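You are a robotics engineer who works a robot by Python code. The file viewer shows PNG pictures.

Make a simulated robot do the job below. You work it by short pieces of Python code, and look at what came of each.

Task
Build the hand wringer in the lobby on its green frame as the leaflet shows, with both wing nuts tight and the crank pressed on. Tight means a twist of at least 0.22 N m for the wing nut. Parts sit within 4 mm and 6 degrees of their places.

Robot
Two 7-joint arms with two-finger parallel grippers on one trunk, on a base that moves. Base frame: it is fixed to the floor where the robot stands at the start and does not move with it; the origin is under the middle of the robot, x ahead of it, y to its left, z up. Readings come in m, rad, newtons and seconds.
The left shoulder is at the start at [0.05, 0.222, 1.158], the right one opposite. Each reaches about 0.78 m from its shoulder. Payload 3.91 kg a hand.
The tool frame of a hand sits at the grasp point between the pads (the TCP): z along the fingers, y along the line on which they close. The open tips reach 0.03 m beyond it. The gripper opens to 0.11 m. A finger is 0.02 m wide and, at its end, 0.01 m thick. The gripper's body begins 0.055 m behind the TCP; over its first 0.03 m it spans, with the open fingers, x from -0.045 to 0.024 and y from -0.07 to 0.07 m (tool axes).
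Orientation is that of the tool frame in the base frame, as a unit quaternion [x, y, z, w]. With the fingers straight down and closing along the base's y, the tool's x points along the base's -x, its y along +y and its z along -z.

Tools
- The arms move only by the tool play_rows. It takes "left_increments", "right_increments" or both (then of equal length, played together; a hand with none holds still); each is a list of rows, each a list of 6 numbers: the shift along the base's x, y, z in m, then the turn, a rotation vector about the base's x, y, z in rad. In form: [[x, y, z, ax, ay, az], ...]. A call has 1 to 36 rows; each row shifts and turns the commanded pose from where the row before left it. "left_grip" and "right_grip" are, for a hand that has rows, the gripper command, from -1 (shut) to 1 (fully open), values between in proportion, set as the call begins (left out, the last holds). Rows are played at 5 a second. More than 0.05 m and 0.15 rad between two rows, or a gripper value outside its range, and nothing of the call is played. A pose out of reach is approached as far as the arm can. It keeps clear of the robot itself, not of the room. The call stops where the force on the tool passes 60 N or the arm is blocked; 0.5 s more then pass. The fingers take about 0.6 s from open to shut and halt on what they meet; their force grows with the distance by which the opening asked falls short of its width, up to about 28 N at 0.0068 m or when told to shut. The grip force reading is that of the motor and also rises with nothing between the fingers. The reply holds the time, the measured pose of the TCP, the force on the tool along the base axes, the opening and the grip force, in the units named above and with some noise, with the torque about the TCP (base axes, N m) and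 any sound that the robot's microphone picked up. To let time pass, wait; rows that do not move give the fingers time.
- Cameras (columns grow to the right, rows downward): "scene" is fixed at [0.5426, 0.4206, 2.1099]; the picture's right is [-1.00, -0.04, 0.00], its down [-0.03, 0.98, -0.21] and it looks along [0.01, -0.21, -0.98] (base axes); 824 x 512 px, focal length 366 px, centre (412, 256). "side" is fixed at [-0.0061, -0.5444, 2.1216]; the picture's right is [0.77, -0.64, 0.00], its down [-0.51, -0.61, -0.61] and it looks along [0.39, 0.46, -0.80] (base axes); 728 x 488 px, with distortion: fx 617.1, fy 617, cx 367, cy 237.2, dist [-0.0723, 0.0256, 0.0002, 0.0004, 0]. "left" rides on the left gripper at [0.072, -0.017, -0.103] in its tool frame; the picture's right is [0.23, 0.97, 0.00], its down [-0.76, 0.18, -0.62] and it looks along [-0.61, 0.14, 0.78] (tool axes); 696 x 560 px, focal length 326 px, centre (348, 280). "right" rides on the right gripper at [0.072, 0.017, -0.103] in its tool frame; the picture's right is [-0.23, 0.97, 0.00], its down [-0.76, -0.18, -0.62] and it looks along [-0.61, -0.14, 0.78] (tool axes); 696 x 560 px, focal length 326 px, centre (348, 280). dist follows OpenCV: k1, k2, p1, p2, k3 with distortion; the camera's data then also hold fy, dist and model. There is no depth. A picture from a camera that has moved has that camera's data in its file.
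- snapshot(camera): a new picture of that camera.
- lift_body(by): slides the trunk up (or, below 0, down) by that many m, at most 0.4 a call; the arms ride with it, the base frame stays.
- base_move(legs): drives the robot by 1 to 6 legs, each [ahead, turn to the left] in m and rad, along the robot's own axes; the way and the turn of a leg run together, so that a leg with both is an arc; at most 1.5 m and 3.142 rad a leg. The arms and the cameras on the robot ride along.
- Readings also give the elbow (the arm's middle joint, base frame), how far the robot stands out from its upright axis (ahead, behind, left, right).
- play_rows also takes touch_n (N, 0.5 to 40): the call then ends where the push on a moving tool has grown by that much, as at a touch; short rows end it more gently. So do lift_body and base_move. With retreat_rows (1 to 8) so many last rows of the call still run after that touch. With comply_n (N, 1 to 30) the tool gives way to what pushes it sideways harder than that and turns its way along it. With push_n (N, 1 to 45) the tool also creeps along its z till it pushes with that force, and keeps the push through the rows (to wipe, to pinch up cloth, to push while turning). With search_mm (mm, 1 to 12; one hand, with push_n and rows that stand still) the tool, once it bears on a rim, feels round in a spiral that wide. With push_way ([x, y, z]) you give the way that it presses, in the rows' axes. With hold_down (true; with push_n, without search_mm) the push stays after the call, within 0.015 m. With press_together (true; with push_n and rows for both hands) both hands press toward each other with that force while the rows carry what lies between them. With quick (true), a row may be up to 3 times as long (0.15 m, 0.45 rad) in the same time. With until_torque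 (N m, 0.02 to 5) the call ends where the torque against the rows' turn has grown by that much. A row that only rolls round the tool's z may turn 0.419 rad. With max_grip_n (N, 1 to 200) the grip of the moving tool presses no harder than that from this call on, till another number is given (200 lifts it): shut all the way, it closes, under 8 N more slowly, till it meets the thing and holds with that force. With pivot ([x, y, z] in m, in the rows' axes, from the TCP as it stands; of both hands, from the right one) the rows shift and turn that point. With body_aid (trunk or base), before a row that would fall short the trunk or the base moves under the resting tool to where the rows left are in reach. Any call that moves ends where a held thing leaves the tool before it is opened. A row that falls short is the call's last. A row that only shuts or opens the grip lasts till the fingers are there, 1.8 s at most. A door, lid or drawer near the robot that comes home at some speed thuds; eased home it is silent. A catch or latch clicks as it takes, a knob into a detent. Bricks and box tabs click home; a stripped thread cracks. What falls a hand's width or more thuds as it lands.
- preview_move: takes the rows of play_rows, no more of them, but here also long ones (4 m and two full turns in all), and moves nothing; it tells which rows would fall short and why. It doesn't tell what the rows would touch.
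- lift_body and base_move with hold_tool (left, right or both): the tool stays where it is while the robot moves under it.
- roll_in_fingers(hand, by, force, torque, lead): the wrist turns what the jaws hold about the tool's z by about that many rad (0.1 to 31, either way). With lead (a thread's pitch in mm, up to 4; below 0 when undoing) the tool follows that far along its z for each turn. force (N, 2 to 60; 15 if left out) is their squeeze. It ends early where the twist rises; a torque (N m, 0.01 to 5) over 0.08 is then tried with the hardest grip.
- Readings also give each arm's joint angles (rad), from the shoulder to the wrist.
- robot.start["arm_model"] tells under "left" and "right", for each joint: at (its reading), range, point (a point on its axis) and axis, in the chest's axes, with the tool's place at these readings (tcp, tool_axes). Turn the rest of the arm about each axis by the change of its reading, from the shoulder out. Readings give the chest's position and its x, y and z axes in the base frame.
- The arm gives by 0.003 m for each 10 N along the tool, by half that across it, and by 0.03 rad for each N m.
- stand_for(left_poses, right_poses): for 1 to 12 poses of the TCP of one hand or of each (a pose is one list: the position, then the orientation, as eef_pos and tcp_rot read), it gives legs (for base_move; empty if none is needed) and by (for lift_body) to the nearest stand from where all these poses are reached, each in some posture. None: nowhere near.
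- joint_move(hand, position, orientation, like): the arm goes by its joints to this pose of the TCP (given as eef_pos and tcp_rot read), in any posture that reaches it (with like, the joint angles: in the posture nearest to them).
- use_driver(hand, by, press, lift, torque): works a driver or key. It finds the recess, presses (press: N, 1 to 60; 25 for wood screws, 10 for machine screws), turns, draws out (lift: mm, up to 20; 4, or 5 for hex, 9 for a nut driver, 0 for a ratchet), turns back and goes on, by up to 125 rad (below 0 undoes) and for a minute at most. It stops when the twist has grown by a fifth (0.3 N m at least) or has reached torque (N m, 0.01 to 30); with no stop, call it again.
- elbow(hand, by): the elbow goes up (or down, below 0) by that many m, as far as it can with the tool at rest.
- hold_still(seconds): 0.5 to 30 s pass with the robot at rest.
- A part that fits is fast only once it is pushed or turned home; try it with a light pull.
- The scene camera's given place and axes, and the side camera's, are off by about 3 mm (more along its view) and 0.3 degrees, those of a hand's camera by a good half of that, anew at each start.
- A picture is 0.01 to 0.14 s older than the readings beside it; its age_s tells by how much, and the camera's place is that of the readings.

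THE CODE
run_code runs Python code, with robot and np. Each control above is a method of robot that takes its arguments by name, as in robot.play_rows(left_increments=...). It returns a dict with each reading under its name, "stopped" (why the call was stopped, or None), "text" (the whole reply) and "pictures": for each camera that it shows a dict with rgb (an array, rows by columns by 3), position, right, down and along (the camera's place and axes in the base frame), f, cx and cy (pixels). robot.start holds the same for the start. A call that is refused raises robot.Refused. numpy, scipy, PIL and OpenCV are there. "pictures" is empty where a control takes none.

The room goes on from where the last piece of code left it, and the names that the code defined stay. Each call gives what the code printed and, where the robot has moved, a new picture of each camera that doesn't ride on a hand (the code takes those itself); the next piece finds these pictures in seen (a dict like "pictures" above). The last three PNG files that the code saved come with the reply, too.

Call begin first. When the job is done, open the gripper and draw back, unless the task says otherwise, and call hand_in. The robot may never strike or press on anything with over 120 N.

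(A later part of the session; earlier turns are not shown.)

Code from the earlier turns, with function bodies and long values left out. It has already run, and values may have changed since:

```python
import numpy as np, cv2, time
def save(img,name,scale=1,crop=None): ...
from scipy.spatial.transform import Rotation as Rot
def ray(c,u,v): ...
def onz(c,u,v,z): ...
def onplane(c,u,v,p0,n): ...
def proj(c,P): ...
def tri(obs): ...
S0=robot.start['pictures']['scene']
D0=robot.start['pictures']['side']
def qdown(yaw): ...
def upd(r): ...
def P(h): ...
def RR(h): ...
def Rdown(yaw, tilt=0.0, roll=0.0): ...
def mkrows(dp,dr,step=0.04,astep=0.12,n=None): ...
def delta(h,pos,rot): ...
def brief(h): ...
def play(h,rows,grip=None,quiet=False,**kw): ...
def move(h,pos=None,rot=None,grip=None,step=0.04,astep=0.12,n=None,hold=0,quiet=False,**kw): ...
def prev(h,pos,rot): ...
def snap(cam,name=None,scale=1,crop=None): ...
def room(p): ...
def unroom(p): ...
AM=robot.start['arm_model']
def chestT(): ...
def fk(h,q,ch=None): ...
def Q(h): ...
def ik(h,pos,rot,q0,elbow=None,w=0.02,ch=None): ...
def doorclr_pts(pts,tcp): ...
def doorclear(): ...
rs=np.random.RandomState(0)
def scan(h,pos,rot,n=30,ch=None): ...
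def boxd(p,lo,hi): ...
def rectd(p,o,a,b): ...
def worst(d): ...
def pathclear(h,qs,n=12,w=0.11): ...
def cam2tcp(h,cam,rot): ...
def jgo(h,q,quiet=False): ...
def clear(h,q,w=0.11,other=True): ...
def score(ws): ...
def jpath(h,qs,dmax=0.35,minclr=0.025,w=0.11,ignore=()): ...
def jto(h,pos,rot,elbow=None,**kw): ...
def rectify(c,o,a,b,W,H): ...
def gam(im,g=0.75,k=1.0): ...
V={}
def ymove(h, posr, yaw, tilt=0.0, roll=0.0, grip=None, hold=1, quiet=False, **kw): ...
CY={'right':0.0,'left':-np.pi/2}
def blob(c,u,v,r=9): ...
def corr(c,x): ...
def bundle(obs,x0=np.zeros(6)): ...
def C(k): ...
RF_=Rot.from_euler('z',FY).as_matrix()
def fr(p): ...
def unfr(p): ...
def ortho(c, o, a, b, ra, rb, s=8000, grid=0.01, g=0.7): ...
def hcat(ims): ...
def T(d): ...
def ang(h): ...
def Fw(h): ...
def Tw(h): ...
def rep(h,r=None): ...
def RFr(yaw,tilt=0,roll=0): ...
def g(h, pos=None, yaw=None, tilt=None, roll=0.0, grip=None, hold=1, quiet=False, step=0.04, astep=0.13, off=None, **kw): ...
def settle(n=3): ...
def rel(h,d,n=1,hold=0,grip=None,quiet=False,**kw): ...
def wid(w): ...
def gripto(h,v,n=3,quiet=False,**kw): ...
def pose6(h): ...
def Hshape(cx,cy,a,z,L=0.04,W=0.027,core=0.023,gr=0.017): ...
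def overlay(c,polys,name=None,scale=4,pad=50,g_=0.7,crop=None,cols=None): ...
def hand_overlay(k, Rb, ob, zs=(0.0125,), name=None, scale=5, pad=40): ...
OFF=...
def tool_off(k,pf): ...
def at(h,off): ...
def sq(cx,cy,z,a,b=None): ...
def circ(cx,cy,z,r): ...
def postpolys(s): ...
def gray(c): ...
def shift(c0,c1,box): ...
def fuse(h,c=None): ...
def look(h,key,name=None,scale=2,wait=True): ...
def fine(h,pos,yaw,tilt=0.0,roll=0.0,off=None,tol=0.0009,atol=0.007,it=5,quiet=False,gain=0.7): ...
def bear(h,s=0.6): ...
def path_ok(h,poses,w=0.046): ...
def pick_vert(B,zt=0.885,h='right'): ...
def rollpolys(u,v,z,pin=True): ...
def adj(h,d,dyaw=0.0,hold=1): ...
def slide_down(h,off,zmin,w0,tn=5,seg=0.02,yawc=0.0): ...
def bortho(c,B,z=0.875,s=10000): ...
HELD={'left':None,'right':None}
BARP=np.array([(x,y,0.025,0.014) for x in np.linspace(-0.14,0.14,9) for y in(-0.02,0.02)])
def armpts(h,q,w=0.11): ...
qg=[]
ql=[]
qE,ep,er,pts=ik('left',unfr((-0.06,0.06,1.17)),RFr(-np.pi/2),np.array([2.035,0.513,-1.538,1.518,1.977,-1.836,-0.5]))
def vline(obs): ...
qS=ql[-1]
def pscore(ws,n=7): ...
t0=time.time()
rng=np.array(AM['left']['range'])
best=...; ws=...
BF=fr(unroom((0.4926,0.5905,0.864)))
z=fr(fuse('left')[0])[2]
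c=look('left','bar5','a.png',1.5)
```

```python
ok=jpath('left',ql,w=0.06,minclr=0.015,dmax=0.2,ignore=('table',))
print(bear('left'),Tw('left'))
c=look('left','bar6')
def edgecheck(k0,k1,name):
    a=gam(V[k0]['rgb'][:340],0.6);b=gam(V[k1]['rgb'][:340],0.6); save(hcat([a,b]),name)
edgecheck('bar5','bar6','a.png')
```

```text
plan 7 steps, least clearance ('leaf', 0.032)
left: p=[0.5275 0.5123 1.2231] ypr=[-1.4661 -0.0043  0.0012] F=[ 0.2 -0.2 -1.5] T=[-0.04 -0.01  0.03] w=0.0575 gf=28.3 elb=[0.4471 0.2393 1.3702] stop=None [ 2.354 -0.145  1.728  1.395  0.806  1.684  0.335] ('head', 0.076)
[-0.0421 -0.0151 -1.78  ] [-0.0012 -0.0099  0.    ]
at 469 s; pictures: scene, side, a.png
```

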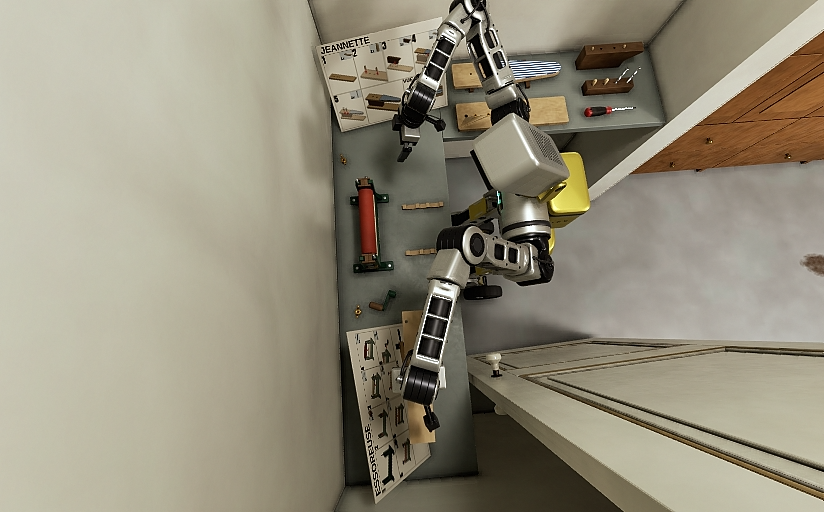

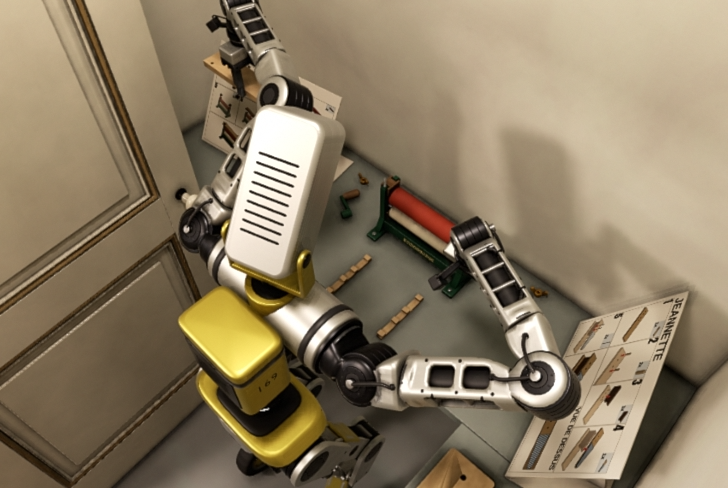

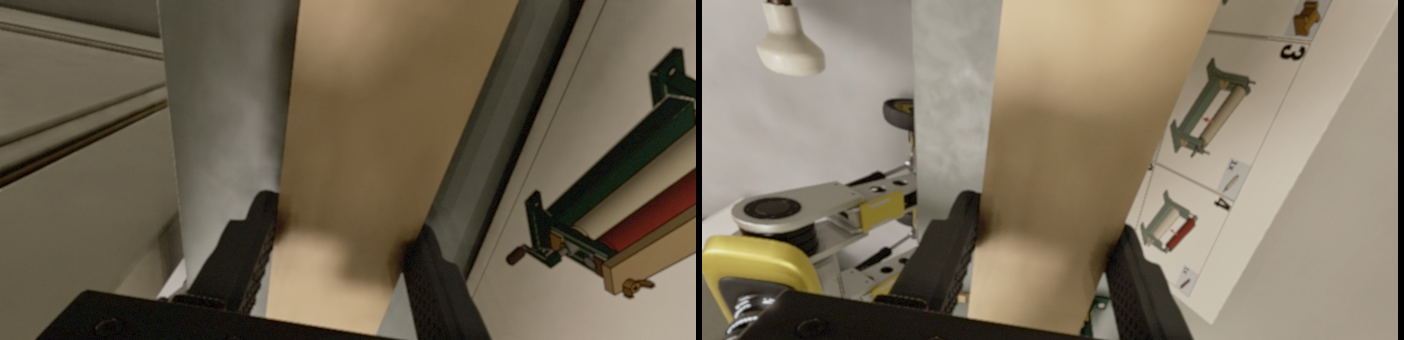

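```python
ok=jpath('left',list(ws)+[qE],w=0.06,minclr=0.04,dmax=0.25)
CY['left']=-np.pi/2
print(bear('left'),Tw('left'))
c=look('left','bar7'); edgecheck('bar6','bar7','a.png'); rep('left')
```

```text
plan 20 steps, least clearance ('other', 0.068)
left: p=[0.6356 0.1288 1.1717] ypr=[-1.4548 -0.0043  0.0012] F=[-0.1  0.5 -2.2] T=[-0.03 -0.04 -0.01] w=0.0575 gf=28.2 elb=[0.4655 0.3568 1.3002] stop=None [ 2.098  0.382 -1.635  1.466  2.049 -1.745 -0.45 ] ('other', 0.068)
[ 0.3244 -0.3205 -1.76  ] [-0.0286  0.0135 -0.02  ]
left fr p=[-0.0594  0.0615  1.1722] ang=[-1.569  0.003  0.001] F=[ 0.1  0.4 -2.1] T=[0.   0.01 0.02] w=0.0575 gf=28.0 stop=None clr=('other', 0.068)
at 491 s; pictures: scene, side, a.png
```

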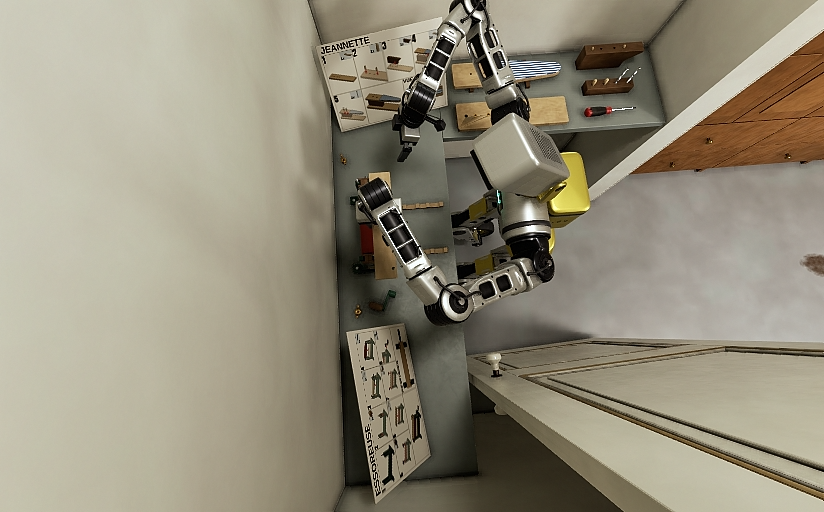

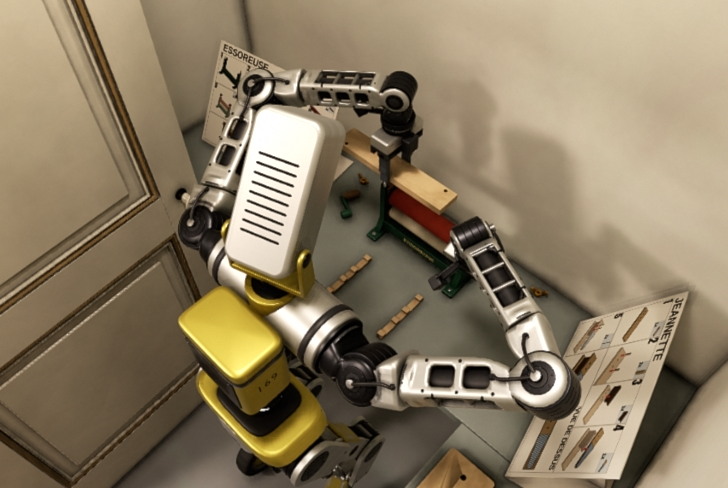

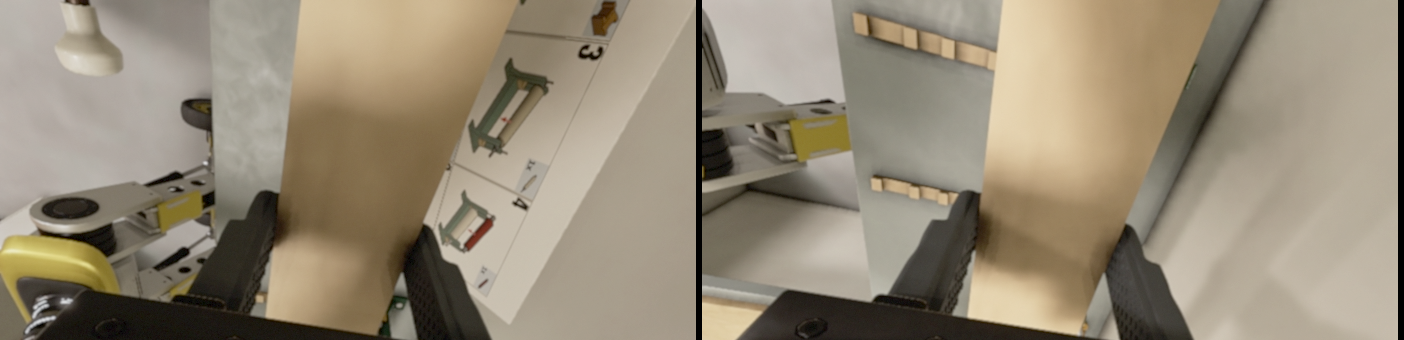

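```python
OBAR=np.array([0.001,0,0.0307])
g('right',[-0.12,-0.27,1.08],0.6,0.5,quiet=True)
g('left',[0,0,1.07],-np.pi/2,0,off=OBAR)
g('left',[0,0,1.055],-np.pi/2,0,off=OBAR,quiet=True,step=0.005)
fine('left',[0,0,1.052],-np.pi/2,off=OBAR,atol=0.004)
path_ok('right',[((-0.06,-0.21,1.07),0.9,0.8),((0.0,-0.22,1.04),np.pi/2,1.0),((-0.085,-0.14,1.05),0.2,0.9)],0.11)
g('right',[-0.06,-0.215,1.075],0.9,0.7); c=look('right','bv1','a.png',2)
```

```text
left fr p=[0.0003 0.001  1.0987] ang=[-1.57   0.003 -0.003] F=[ 0.1  0.6 -1.4] T=[ 0.04 -0.03  0.01] w=0.0575 gf=27.8 stop=None clr=('frame', 0.03)
fine 4 [ 0.32 -0.19  0.9 ] 0.0035
(np.float64(0.0), array([ 2.18,  1.28, -2.1 ,  2.12,  1.86, -0.74, -0.16]), ('other', 0.054))
(np.float64(0.0), array([ 1.62,  1.  , -1.7 ,  1.39,  2.6 , -1.21, -1.43]), ('frame', 0.048))
(np.float64(0.0012), array([ 1.43,  0.93, -1.37,  2.48,  0.71, -1.47,  1.33]), ('frame', 0.033))
right fr p=[-0.0598 -0.2135  1.0755] ang=[0.898 0.702 0.002] F=[-0.9  0.8  0.4] T=[-0.02  0.04 -0.02] w=0.1099 gf=0.1 stop=None clr=('other', 0.057)
at 500 s; pictures: scene, side, a.png
```

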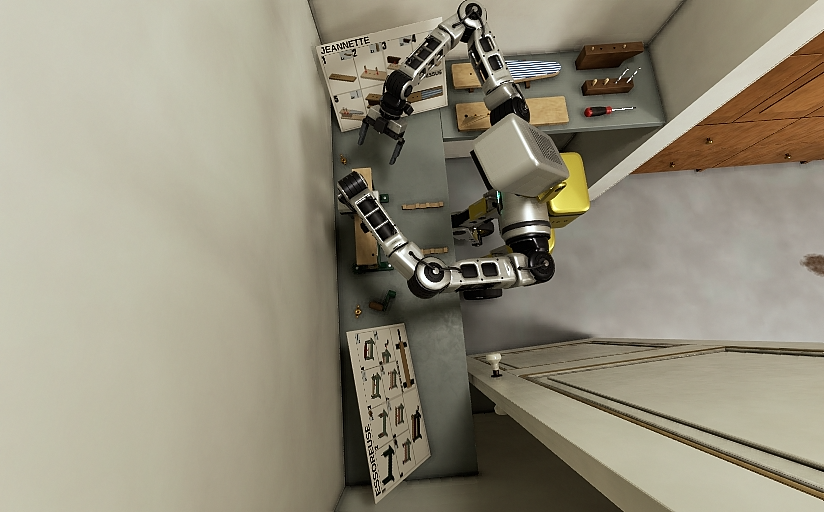

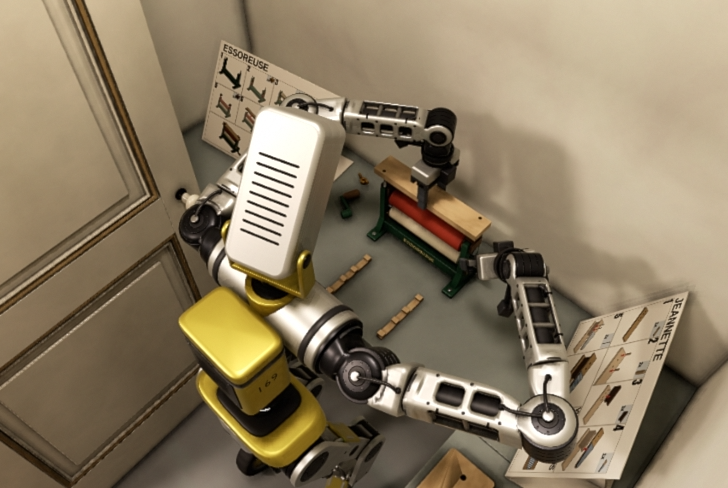

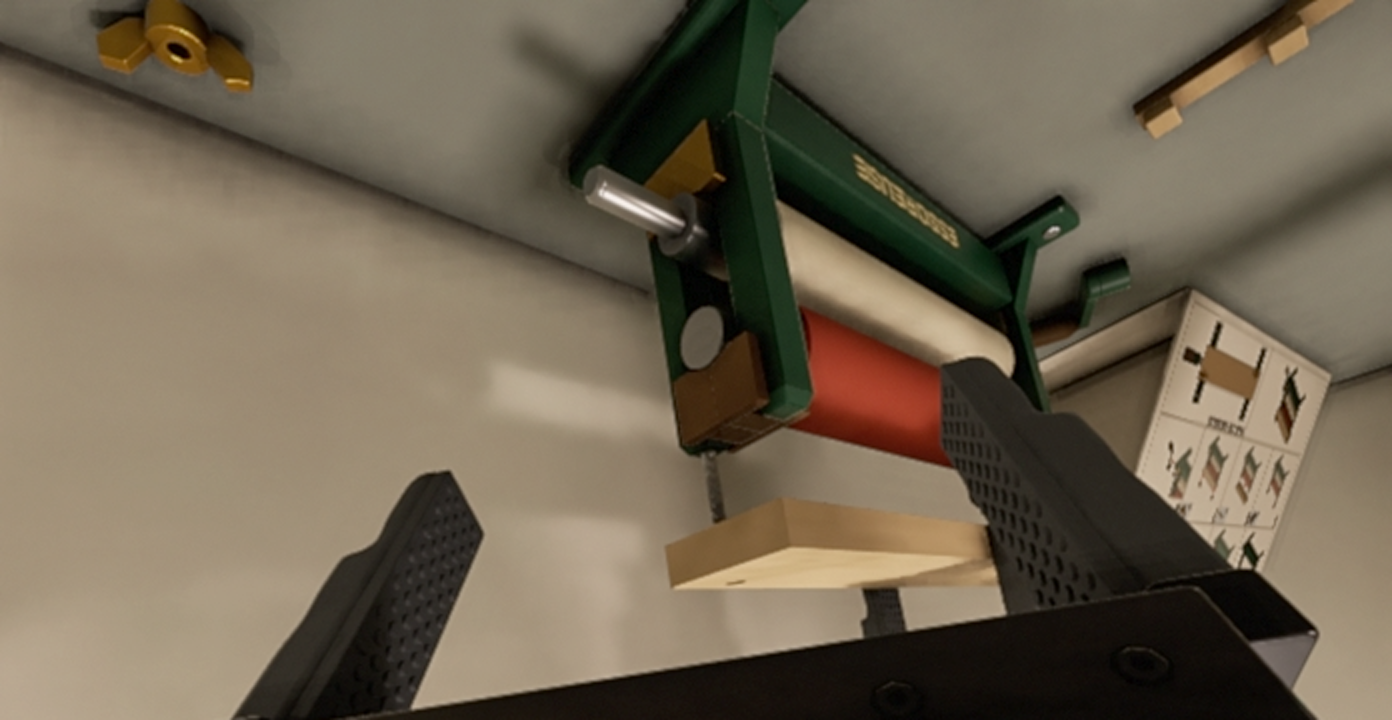

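```python
def barpolys(p,yaw=0.0):
    R=Rot.from_euler('z',yaw); p=np.array(p)
    L=[sq(0,0,0,0.03,0.15),sq(0,0,0.014,0.03,0.15),circ(0.02,-0.125,0.014,0.004),circ(-0.02,0.125,0.014,0.004)]
    return [p+R.apply(x) for x in L]
def studpolys(s): return [np.array([(-s*0.02,s*0.125,1.0135),(-s*0.02,s*0.125,1.043)])]
def endview(k,p,scale=5,s=-1,name=None):
    c=C(k); uv=proj(c,unfr((0,s*0.13,1.045))); x,y=uv.astype(int)
    return overlay(c,barpolys(p)+studpolys(s)+postpolys(s)[:2],name,scale,crop=(max(x-70,0),max(y-55,0),x+70,y+55),g_=0.6)
pL,RL=fuse('left'); pb=fr(pL+RL.apply(OBAR)); print(pb)
g('right',[-0.085,-0.15,1.075],0.15,0.75); look('right','bv2')
g('right',[-0.08,-0.24,1.08],0.9,0.7,quiet=True)
g('right',[0.0,-0.225,1.07],np.pi/2,0.75); look('right','bv3')
P0=(0,0,pb[2])
save(hcat([endview('bv2',P0),endview('bv3',P0)]),'a.png'); save(endview('bv1',P0),'b.png')
```

```text
[-0.0003  0.0003  1.0511]
right fr p=[-0.0855 -0.1515  1.0739] ang=[ 0.153  0.746 -0.001] F=[ 0.3 -0.4  0. ] T=[0.02 0.04 0.  ] w=0.1099 gf=0.0 stop=None clr=('other', 0.038)
right fr p=[-0.0027 -0.2232  1.0689] ang=[1.577 0.747 0.002] F=[-0.7 -1.1  0.5] T=[ 0.01 -0.01 -0.02] w=0.1099 gf=0.0 stop=None clr=('wall', 0.051)
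at 506 s; pictures: scene, side, a.png, b.png
```

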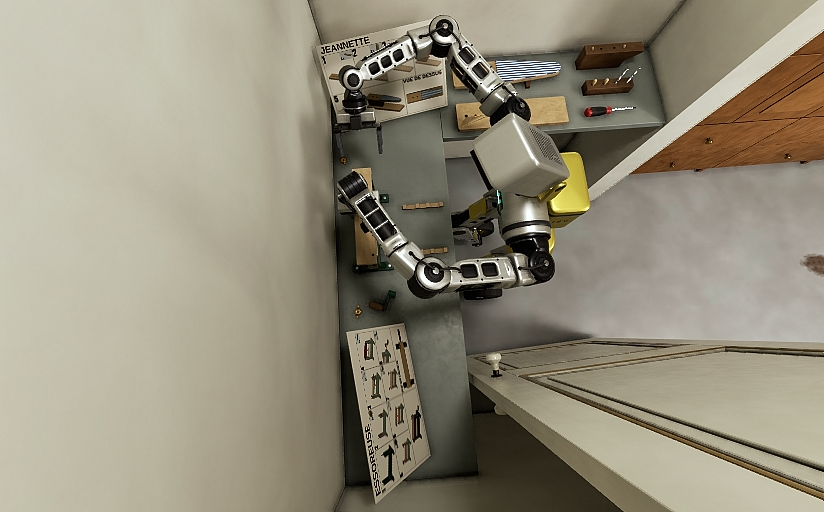

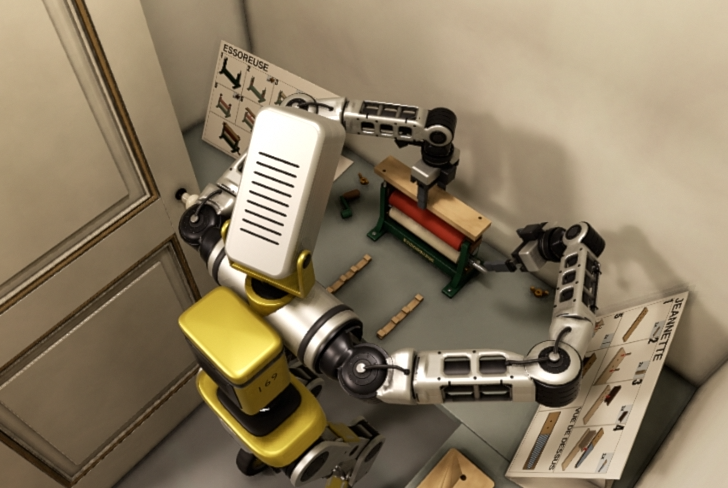

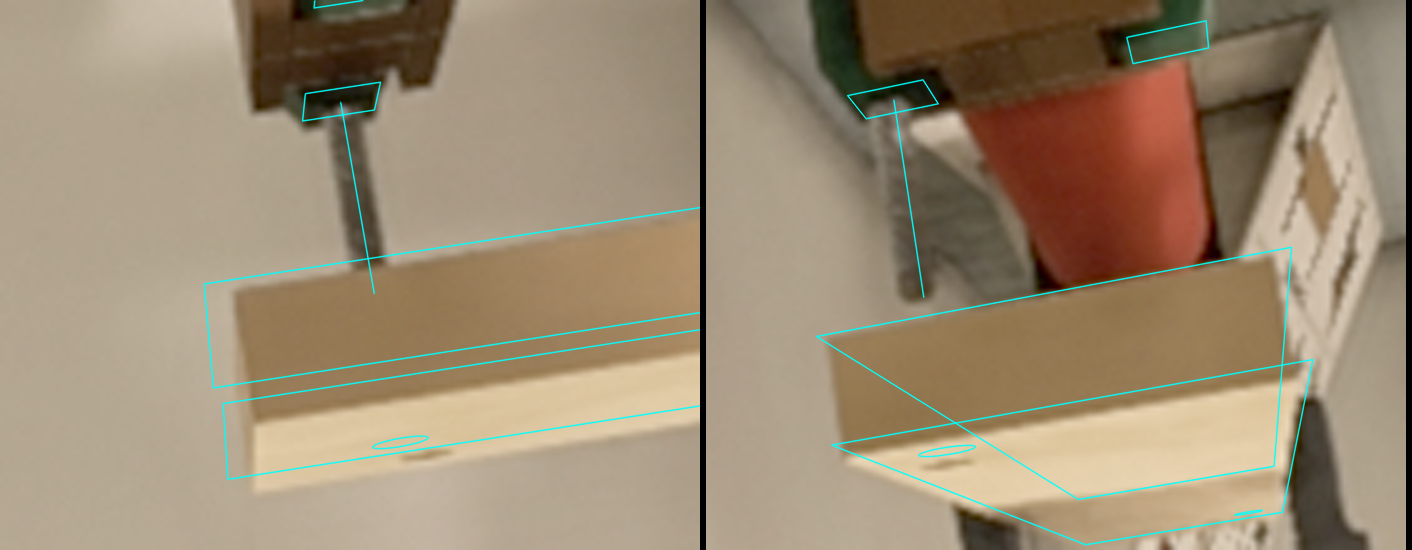

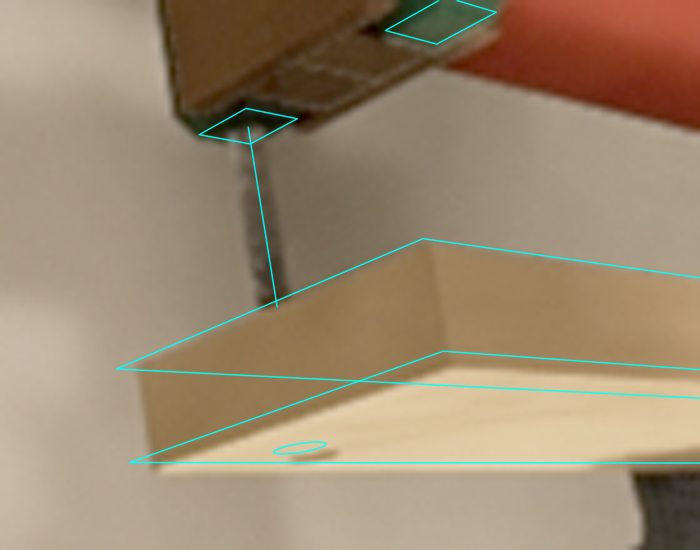

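```python
def ev(k,u,v,s=-1,scale=5):
    x,y=proj(C(k),unfr((0,s*0.13,1.045))).astype(int); return (C(k),max(x-70,0)+u/scale,max(y-55,0)+v/scale)
def TT(d):
    Pp,e=tri([ev(k,*uv) for k,uv in d.items()]); return fr(Pp),e
print('hole',TT({'bv2':(427,455),'bv3':(241,464),'bv1':(314,456)}))
print('studbase',TT({'bv2':(343,112),'bv3':(182,108),'bv1':(247,133)}))
print('FR bot',TT({'bv2':(234,293),'bv3':(566,256),'bv1':(431,242)}))
print('FR top',TT({'bv2':(253,422),'bv3':(597,380),'bv1':(447,366)}))
print('BR top',TT({'bv2':(254,492),'bv3':(137,457),'bv1':(153,472)}))
print('BR bot',TT({'bv3':(123,341),'bv1':(137,371)}))
print(fr(onplane(*ev('bv3',208,298),unfr((0,-0.125,1)),RF_[:,1])),fr(onplane(*ev('bv2',368,265),unfr((0.02,-0.125,1)),RF_[:,0])))
```

```text
hole (array([ 0.0209, -0.1215,  1.0666]), [[-0.2, -1.0], [0.1, 0.3], [-0.0, 0.7]])
studbase (array([ 0.021 , -0.1247,  1.0144]), [[0.0, -0.4], [0.1, -0.0], [-0.2, 0.4]])
FR bot (array([-0.0279, -0.1466,  1.0512]), [[-0.1, -1.5], [0.4, 0.3], [-0.5, 1.1]])
FR top (array([-0.0283, -0.1472,  1.0669]), [[-0.6, -0.8], [-0.4, -0.0], [0.7, 0.9]])
BR top (array([ 0.0296, -0.1464,  1.0669]), [[-0.1, -1.0], [0.2, 0.8], [-0.2, 0.4]])
BR bot (array([ 0.0293, -0.1468,  1.0514]), [[0.0, 0.2], [-0.0, -0.1]])
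[ 0.0214 -0.125   1.0428] [ 0.02   -0.1252  1.0386]
at 506 s; pictures: none, as the robot has not moved
```

```python
OBAR=np.array([0.0041,0,0.0307])
fine('left',[0,0,1.049],-np.pi/2,off=OBAR,atol=0.004,tol=0.0007)
W0=bear('left'); print(W0)
s=slide_down('left',OBAR,1.033,W0,tn=3,seg=0.016,yawc=0.012)
look('right','bv4'); p=at('left',OBAR); save(endview('bv4',(0,0,p[2])),'a.png')
```

```text
fine 5 [ 0.2  -0.67  0.01] 0.0027
[-0.3823  0.2569 -2.09  ]
[-0.0004 -0.0008  1.0333] [ 0.4 -0.2  0.4] [-0.01  0.01 -0.01]
at 512 s; pictures: scene, side, a.png
```

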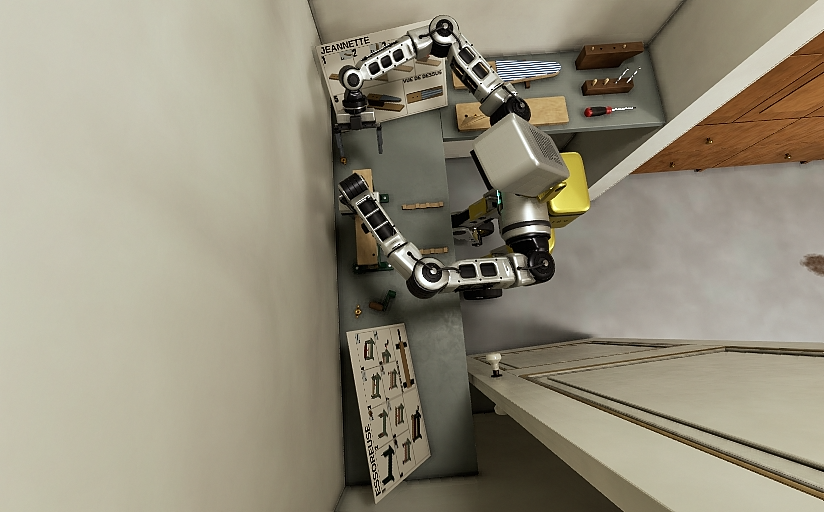

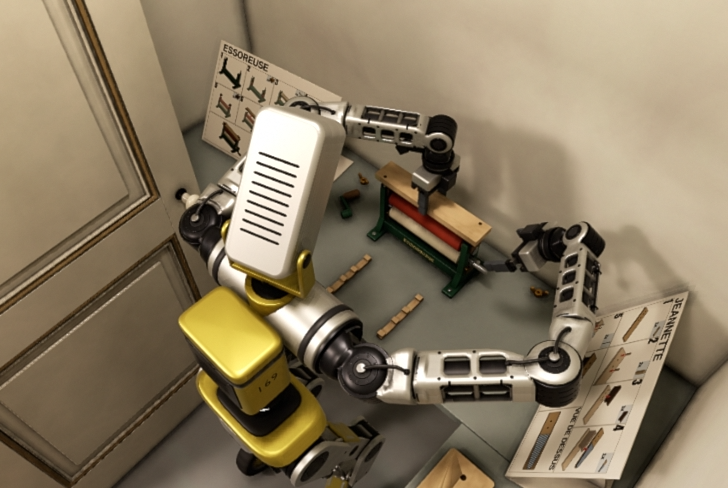

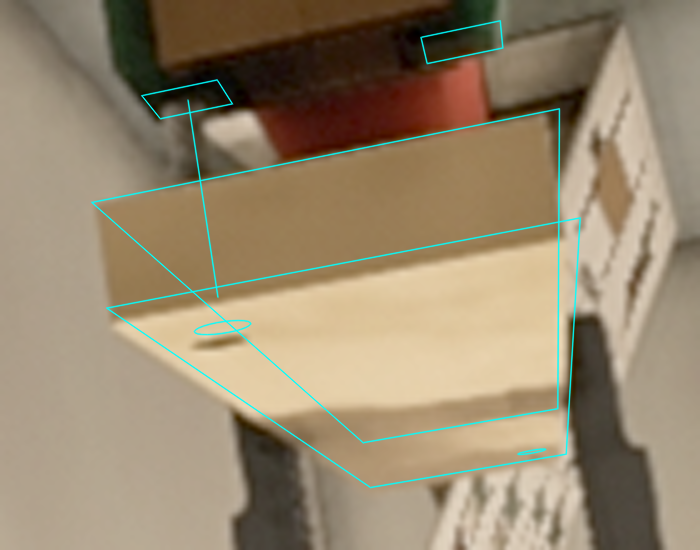

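```python
s=slide_down('left',OBAR,1.008,W0,tn=5,seg=0.014,yawc=0.012)
z=at('left',OBAR)[2]
if s and z<1.017:
    gripto('left',wid(0.08),3); HELD['left']=None
    rel('left',[0,0,0.06],n=3,hold=1)
    g('left',[-0.02,0.05,1.12],-np.pi/2,0,grip=1)
look('right','bv5'); save(endview('bv5',(0,0,1.0135)),'a.png')
```

```text
[ 0.     -0.0005  1.0207] [ 0.4 -0.2  0. ] [-0.01  0.05 -0.01] 
[-0.0023  0.0003  1.0145] [ 0.4 -0.2  2.4] [-0.03 -0.01  0.03] STOP
left fr p=[-0.0024 -0.0038  1.0452] ang=[-1.572 -0.     0.   ] F=[-0.   0.5  0. ] T=[ 0.02  0.03 -0.01] w=0.0796 gf=0.1 stop=None clr=('frame', -0.014)
left fr p=[-0.0012 -0.0034  1.1043] ang=[-1.572  0.003 -0.   ] F=[ 0.  -1.6  0.4] T=[ 0.    0.04 -0.01] w=0.0796 gf=0.1 stop=None clr=('frame', 0.044)
left fr p=[-0.0191  0.0509  1.1205] ang=[-1.572  0.003 -0.   ] F=[-0.1  0.4 -0.3] T=[-0.01  0.02  0.  ] w=0.1095 gf=0.0 stop=None clr=('frame', 0.06)
at 519 s; pictures: scene, side, a.png
```

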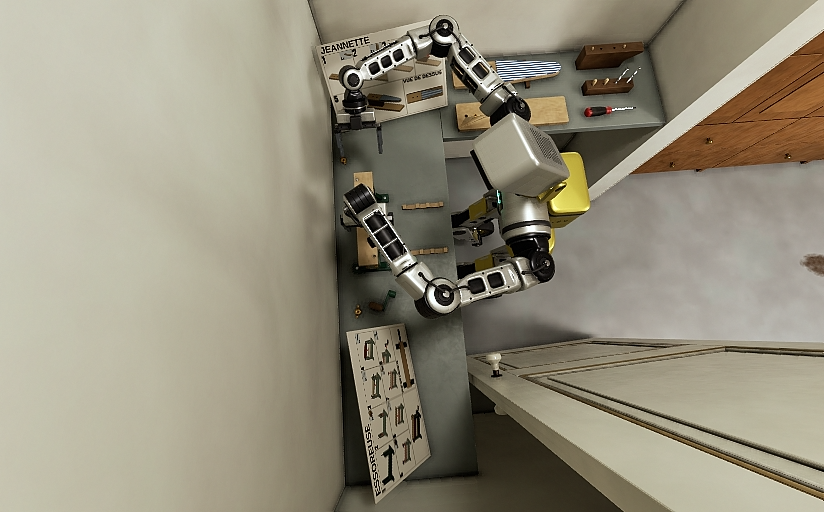

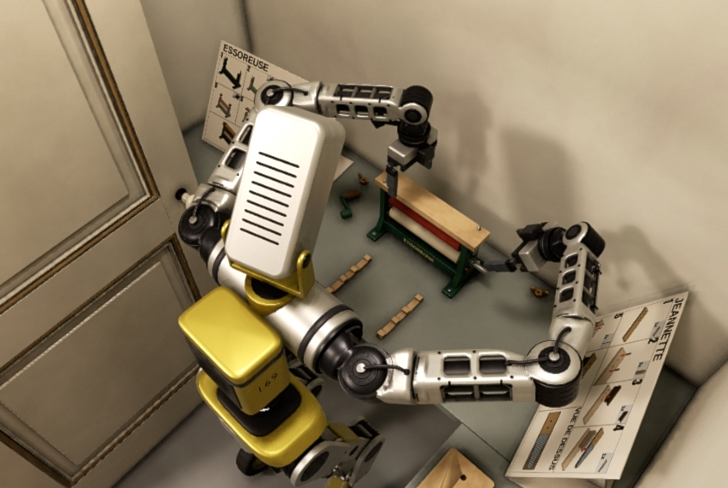

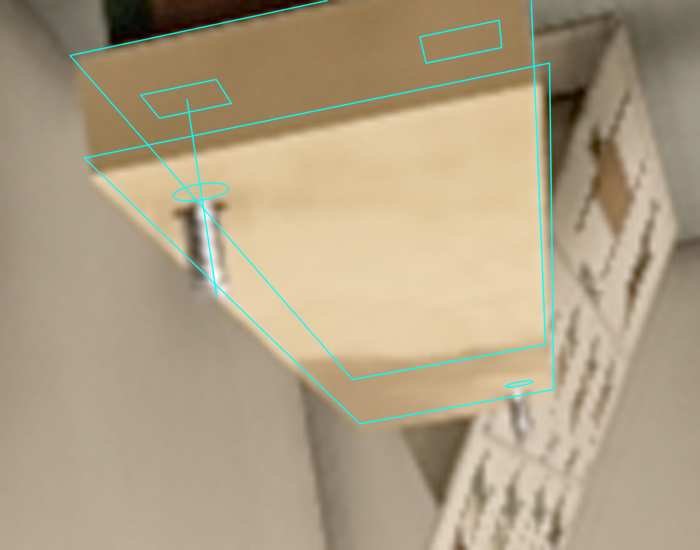

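```python
g('right',[-0.03,-0.27,1.05],0.9,0.5,quiet=True)
g('right',[0.035,-0.285,0.95],0.35,0.5,grip=wid(0.07),quiet=True)
g('right',[0.05,-0.295,0.905],0.35,0.65); c=look('right','nR1')
a=gam(c['rgb'][100:300,250:450]); 
g('right',[0.03,-0.285,0.96],0.0,0.0); c=look('right','nR2')
b=gam(c['rgb'][150:350,270:470])
save(hcat([a,b]),'a.png',3.4)
ims=[ortho(C(k),(0.088,-0.2857,z),(1,0,0),(0,-1,0),(-0.03,0.03),(-0.03,0.03),7500) for z in(0.86,0.872) for k in('nR1','nR2','sA2')]
save(np.vstack([hcat(ims[:3]),hcat(ims[3:])]),'b.png')
```

```text
right fr p=[ 0.0495 -0.2957  0.9049] ang=[0.349 0.647 0.003] F=[-0.4 -0.3  0.2] T=[0.01 0.04 0.01] w=0.0703 gf=0.1 stop=None clr=('table', 0.023)
right fr p=[ 0.0308 -0.2848  0.9626] ang=[-0. -0.  0.] F=[0.7 0.5 0.3] T=[-0.03  0.    0.03] w=0.0703 gf=0.0 stop=None clr=('wall', 0.042)
at 526 s; pictures: scene, side, a.png, b.png
```

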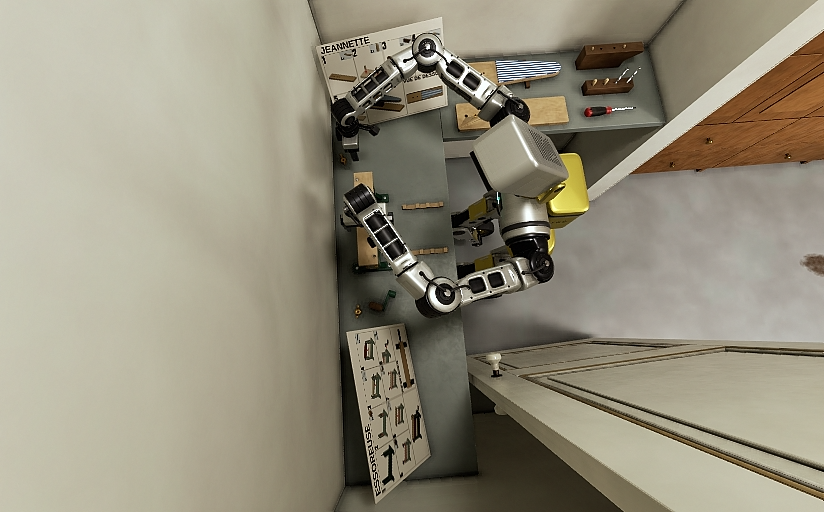

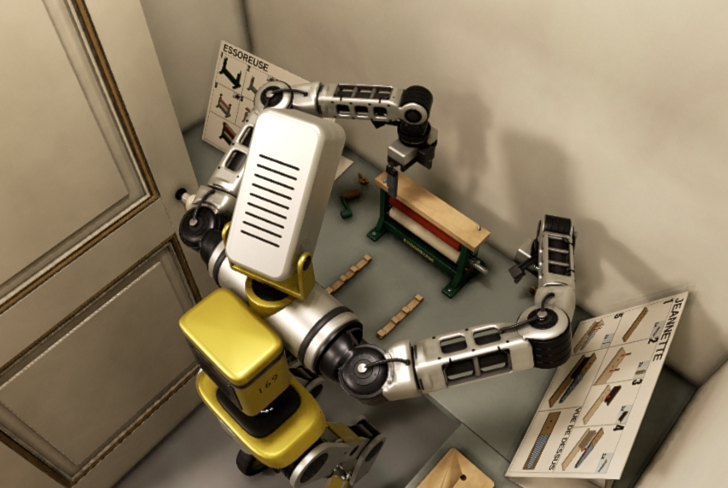

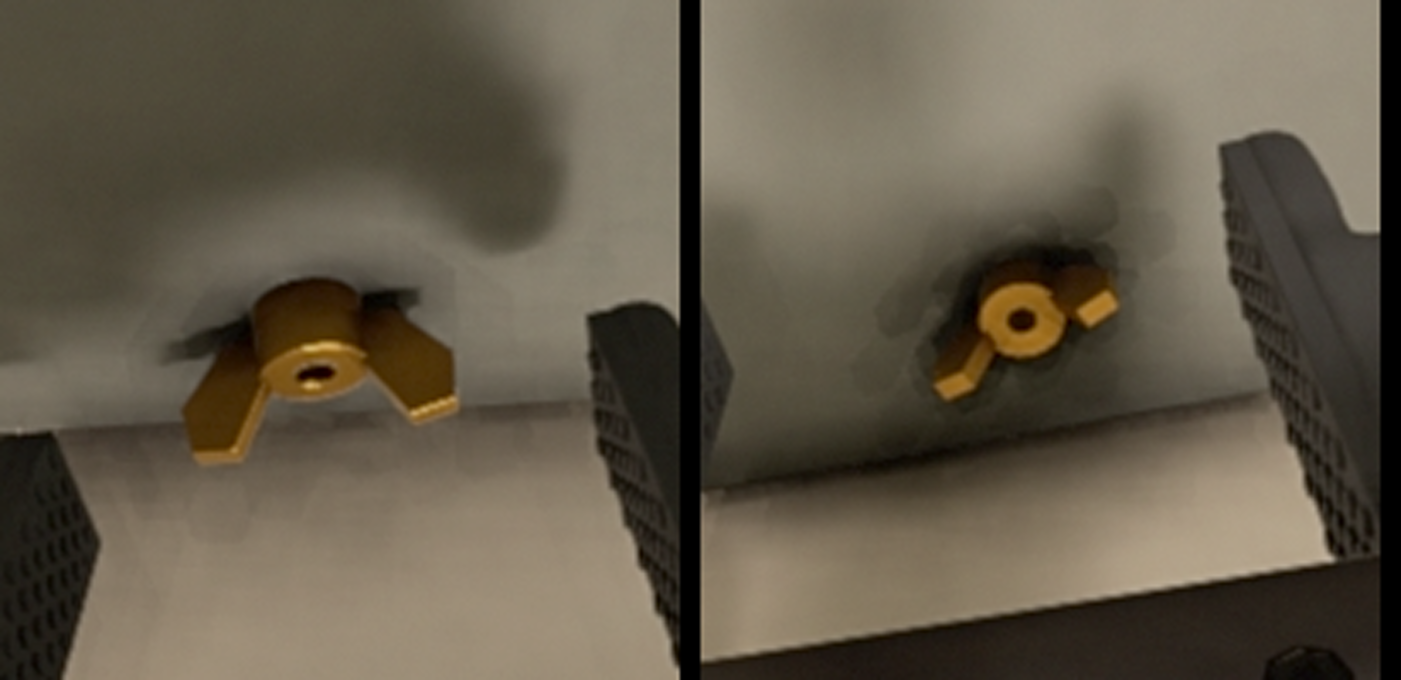

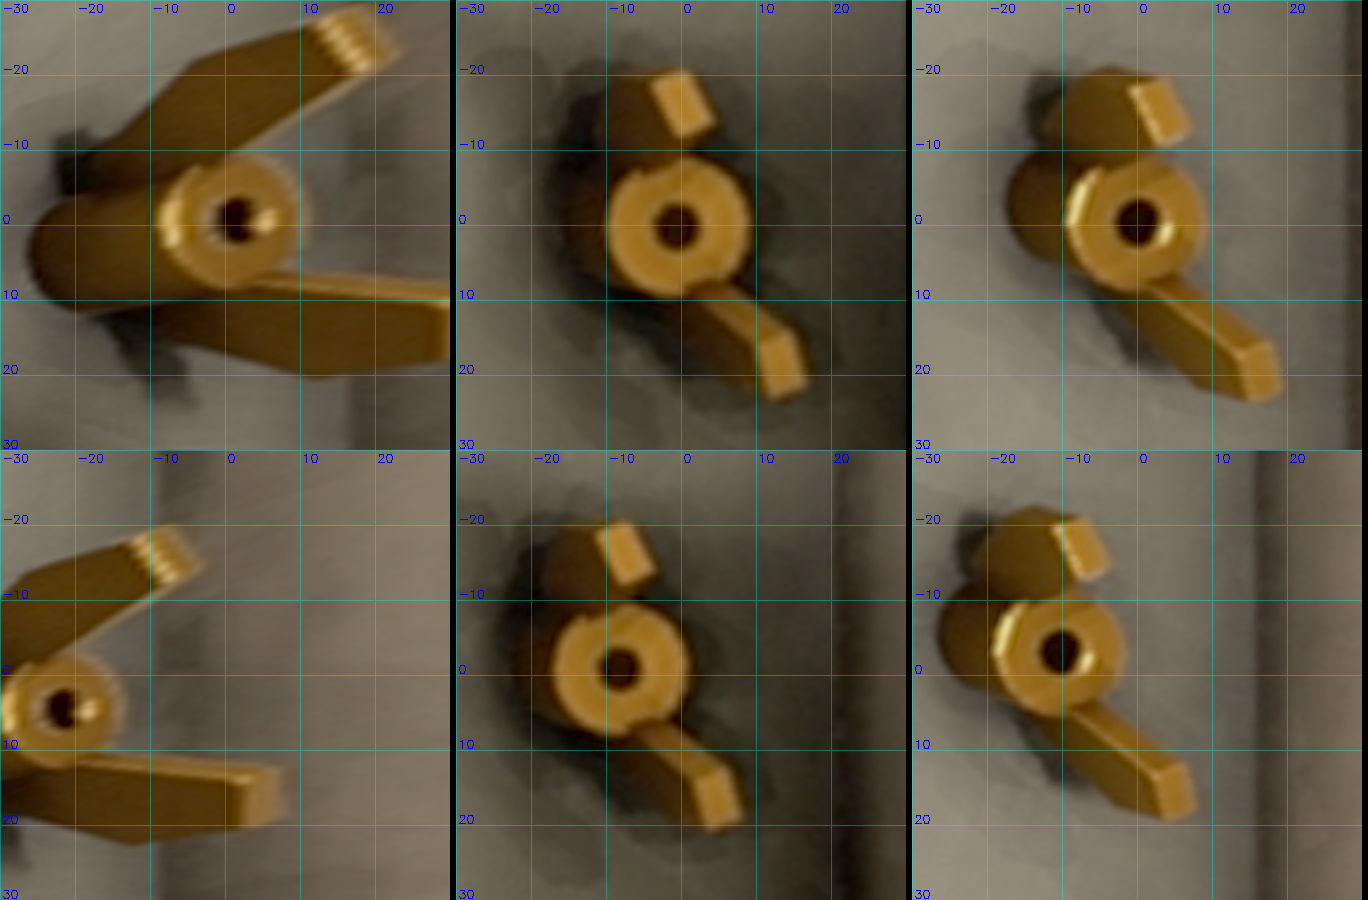

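```python
NR=(0.0872,-0.2857); NY=0.358; T3=0.65
g('right',[0.06,-0.296,0.92],NY,T3,off=OFF,grip=wid(0.062),quiet=True)
g('right',[NR[0],NR[1],0.895],NY,T3,off=OFF,quiet=True,step=0.015)
fine('right',[NR[0],NR[1],0.89],NY,T3,off=OFF,it=3)
c=look('right','nR3'); a=ortho(c,(NR[0],NR[1],0.861),(1,0,0),(0,-1,0),(-0.03,0.03),(-0.03,0.03),7500)
z=at('right',OFF)[2]; rel('right',[0,0,0.870-z],n=5,hold=1,touch_n=4)
gripto('right',-1,6,max_grip_n=15)
c=look('right','nR4'); b=gam(c['rgb'][160:330,250:480]); b=cv2.resize(b,None,fx=3.5,fy=3.5,interpolation=cv2.INTER_CUBIC)
save(hcat([a,b]),'a.png')
```

```text
fine 1 [ 0.37  0.09 -1.51] 0.0049
right fr p=[ 0.0767 -0.2898  0.8849] ang=[ 0.36   0.653 -0.002] F=[-0.5  0.8  0. ] T=[-0.01  0.01  0.03] w=0.0621 gf=0.0 stop=None clr=('table', 0.002)
right fr p=[ 0.0767 -0.29    0.8847] ang=[ 0.369  0.654 -0.003] F=[ 0.3 -0.4  0.4] T=[0.   0.01 0.  ] w=0.0429 gf=13.7 stop=None clr=('table', 0.002)
at 534 s; pictures: scene, side, a.png
```

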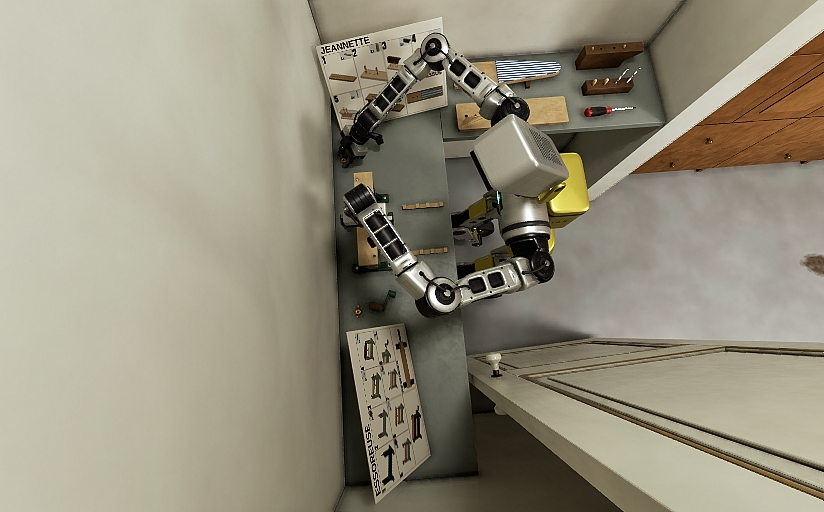

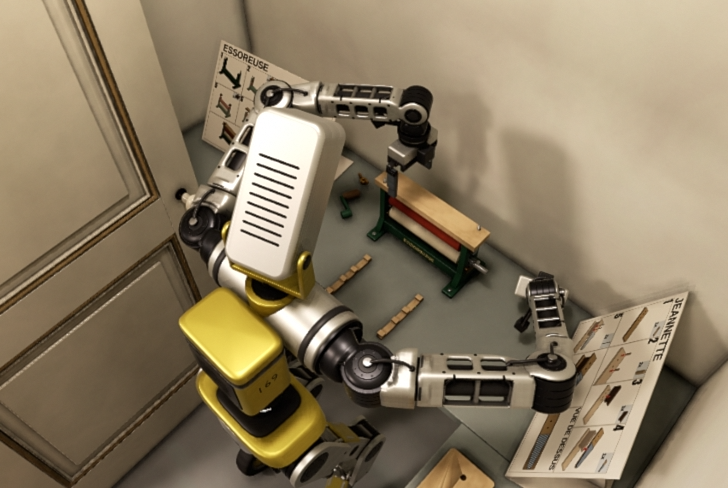

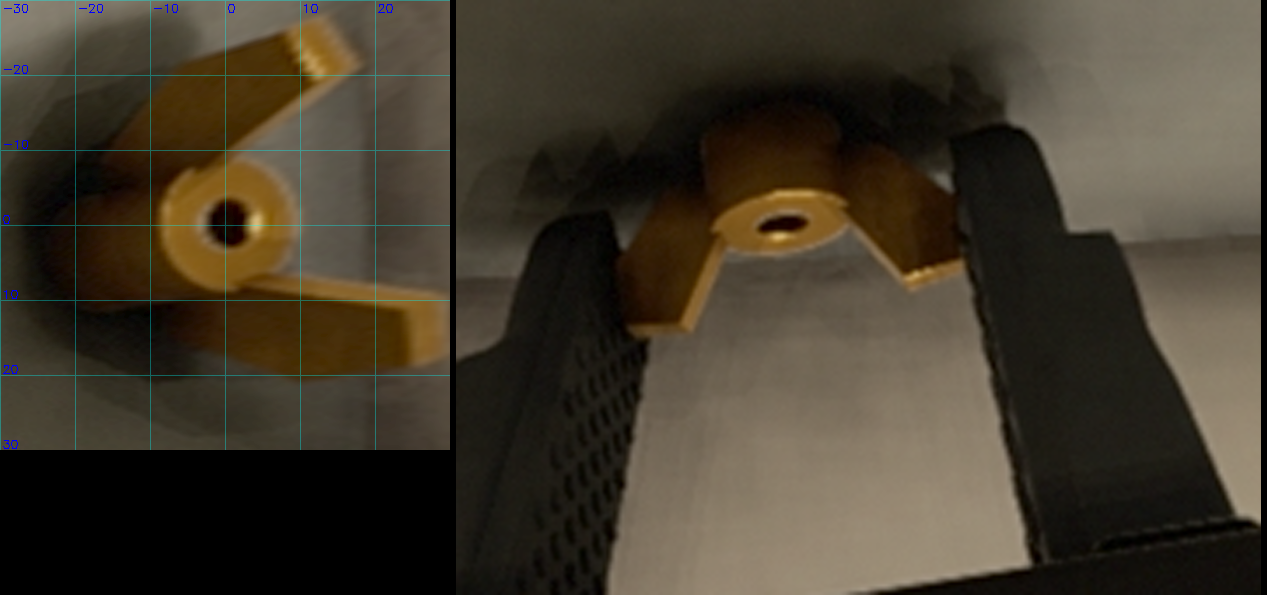

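```python
ON_=tool_off('nR4',(NR[0],NR[1],0.850)); ON_[1]=0; print(ON_)
rel('right',[-0.005,0,0.02],n=3,quiet=True)
g('right',[0.0,-0.29,0.865],NY,T3,off=ON_,step=0.02,quiet=True)
fine('right',[0.0,-0.29,0.858],NY,T3,off=ON_,it=2)
rel('right',[0,0,-0.012],n=6,touch_n=2.5); print(at('right',ON_))
gripto('right',wid(0.062),4,quiet=True)
rel('right',[-0.01,0,0.03],n=2,quiet=True)
g('right',[0.0,-0.29,0.915],NY,0)
c=look('right','nR5')
def northo(c,p,yaw,z,s=10000): return ortho(c,(p[0],p[1],z),(np.cos(yaw),np.sin(yaw),0),(np.sin(yaw),-np.cos(yaw),0),(-0.025,0.025),(-0.03,0.03),s,grid=0.005)
save(hcat([northo(c,(0,-0.29),NY,0.861),northo(c,(0,-0.29),NY,0.873)]),'a.png')
```

```text
[0.0121 0.     0.0337]
fine 2 [ 0.23  0.86 -1.14] 0.0042
right fr p=[-0.0115 -0.2943  0.8837] ang=[0.354 0.647 0.001] F=[-0.6 -0.   0.6] T=[ 0.    0.02 -0.01] w=0.0429 gf=13.3 stop=stopped in row 6 (right hand): the force on the tool changed by as much as was asked; the commanded pose now lies on the row's line, as far along as the tool got clr=('table', 0.001)
   >> stopped in row 6 (right hand): the force on the tool changed by as much as was asked; the commanded pose now lies on the row's line, as far along as the tool got
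[-0.0015 -0.2905  0.8495]
right fr p=[ 0.0005 -0.2904  0.9169] ang=[0.358 0.004 0.001] F=[-0.5 -0.1 -0.2] T=[0.04 0.02 0.01] w=0.0621 gf=0.0 stop=None clr=('table', 0.03)
at 544 s; pictures: scene, side, a.png
```

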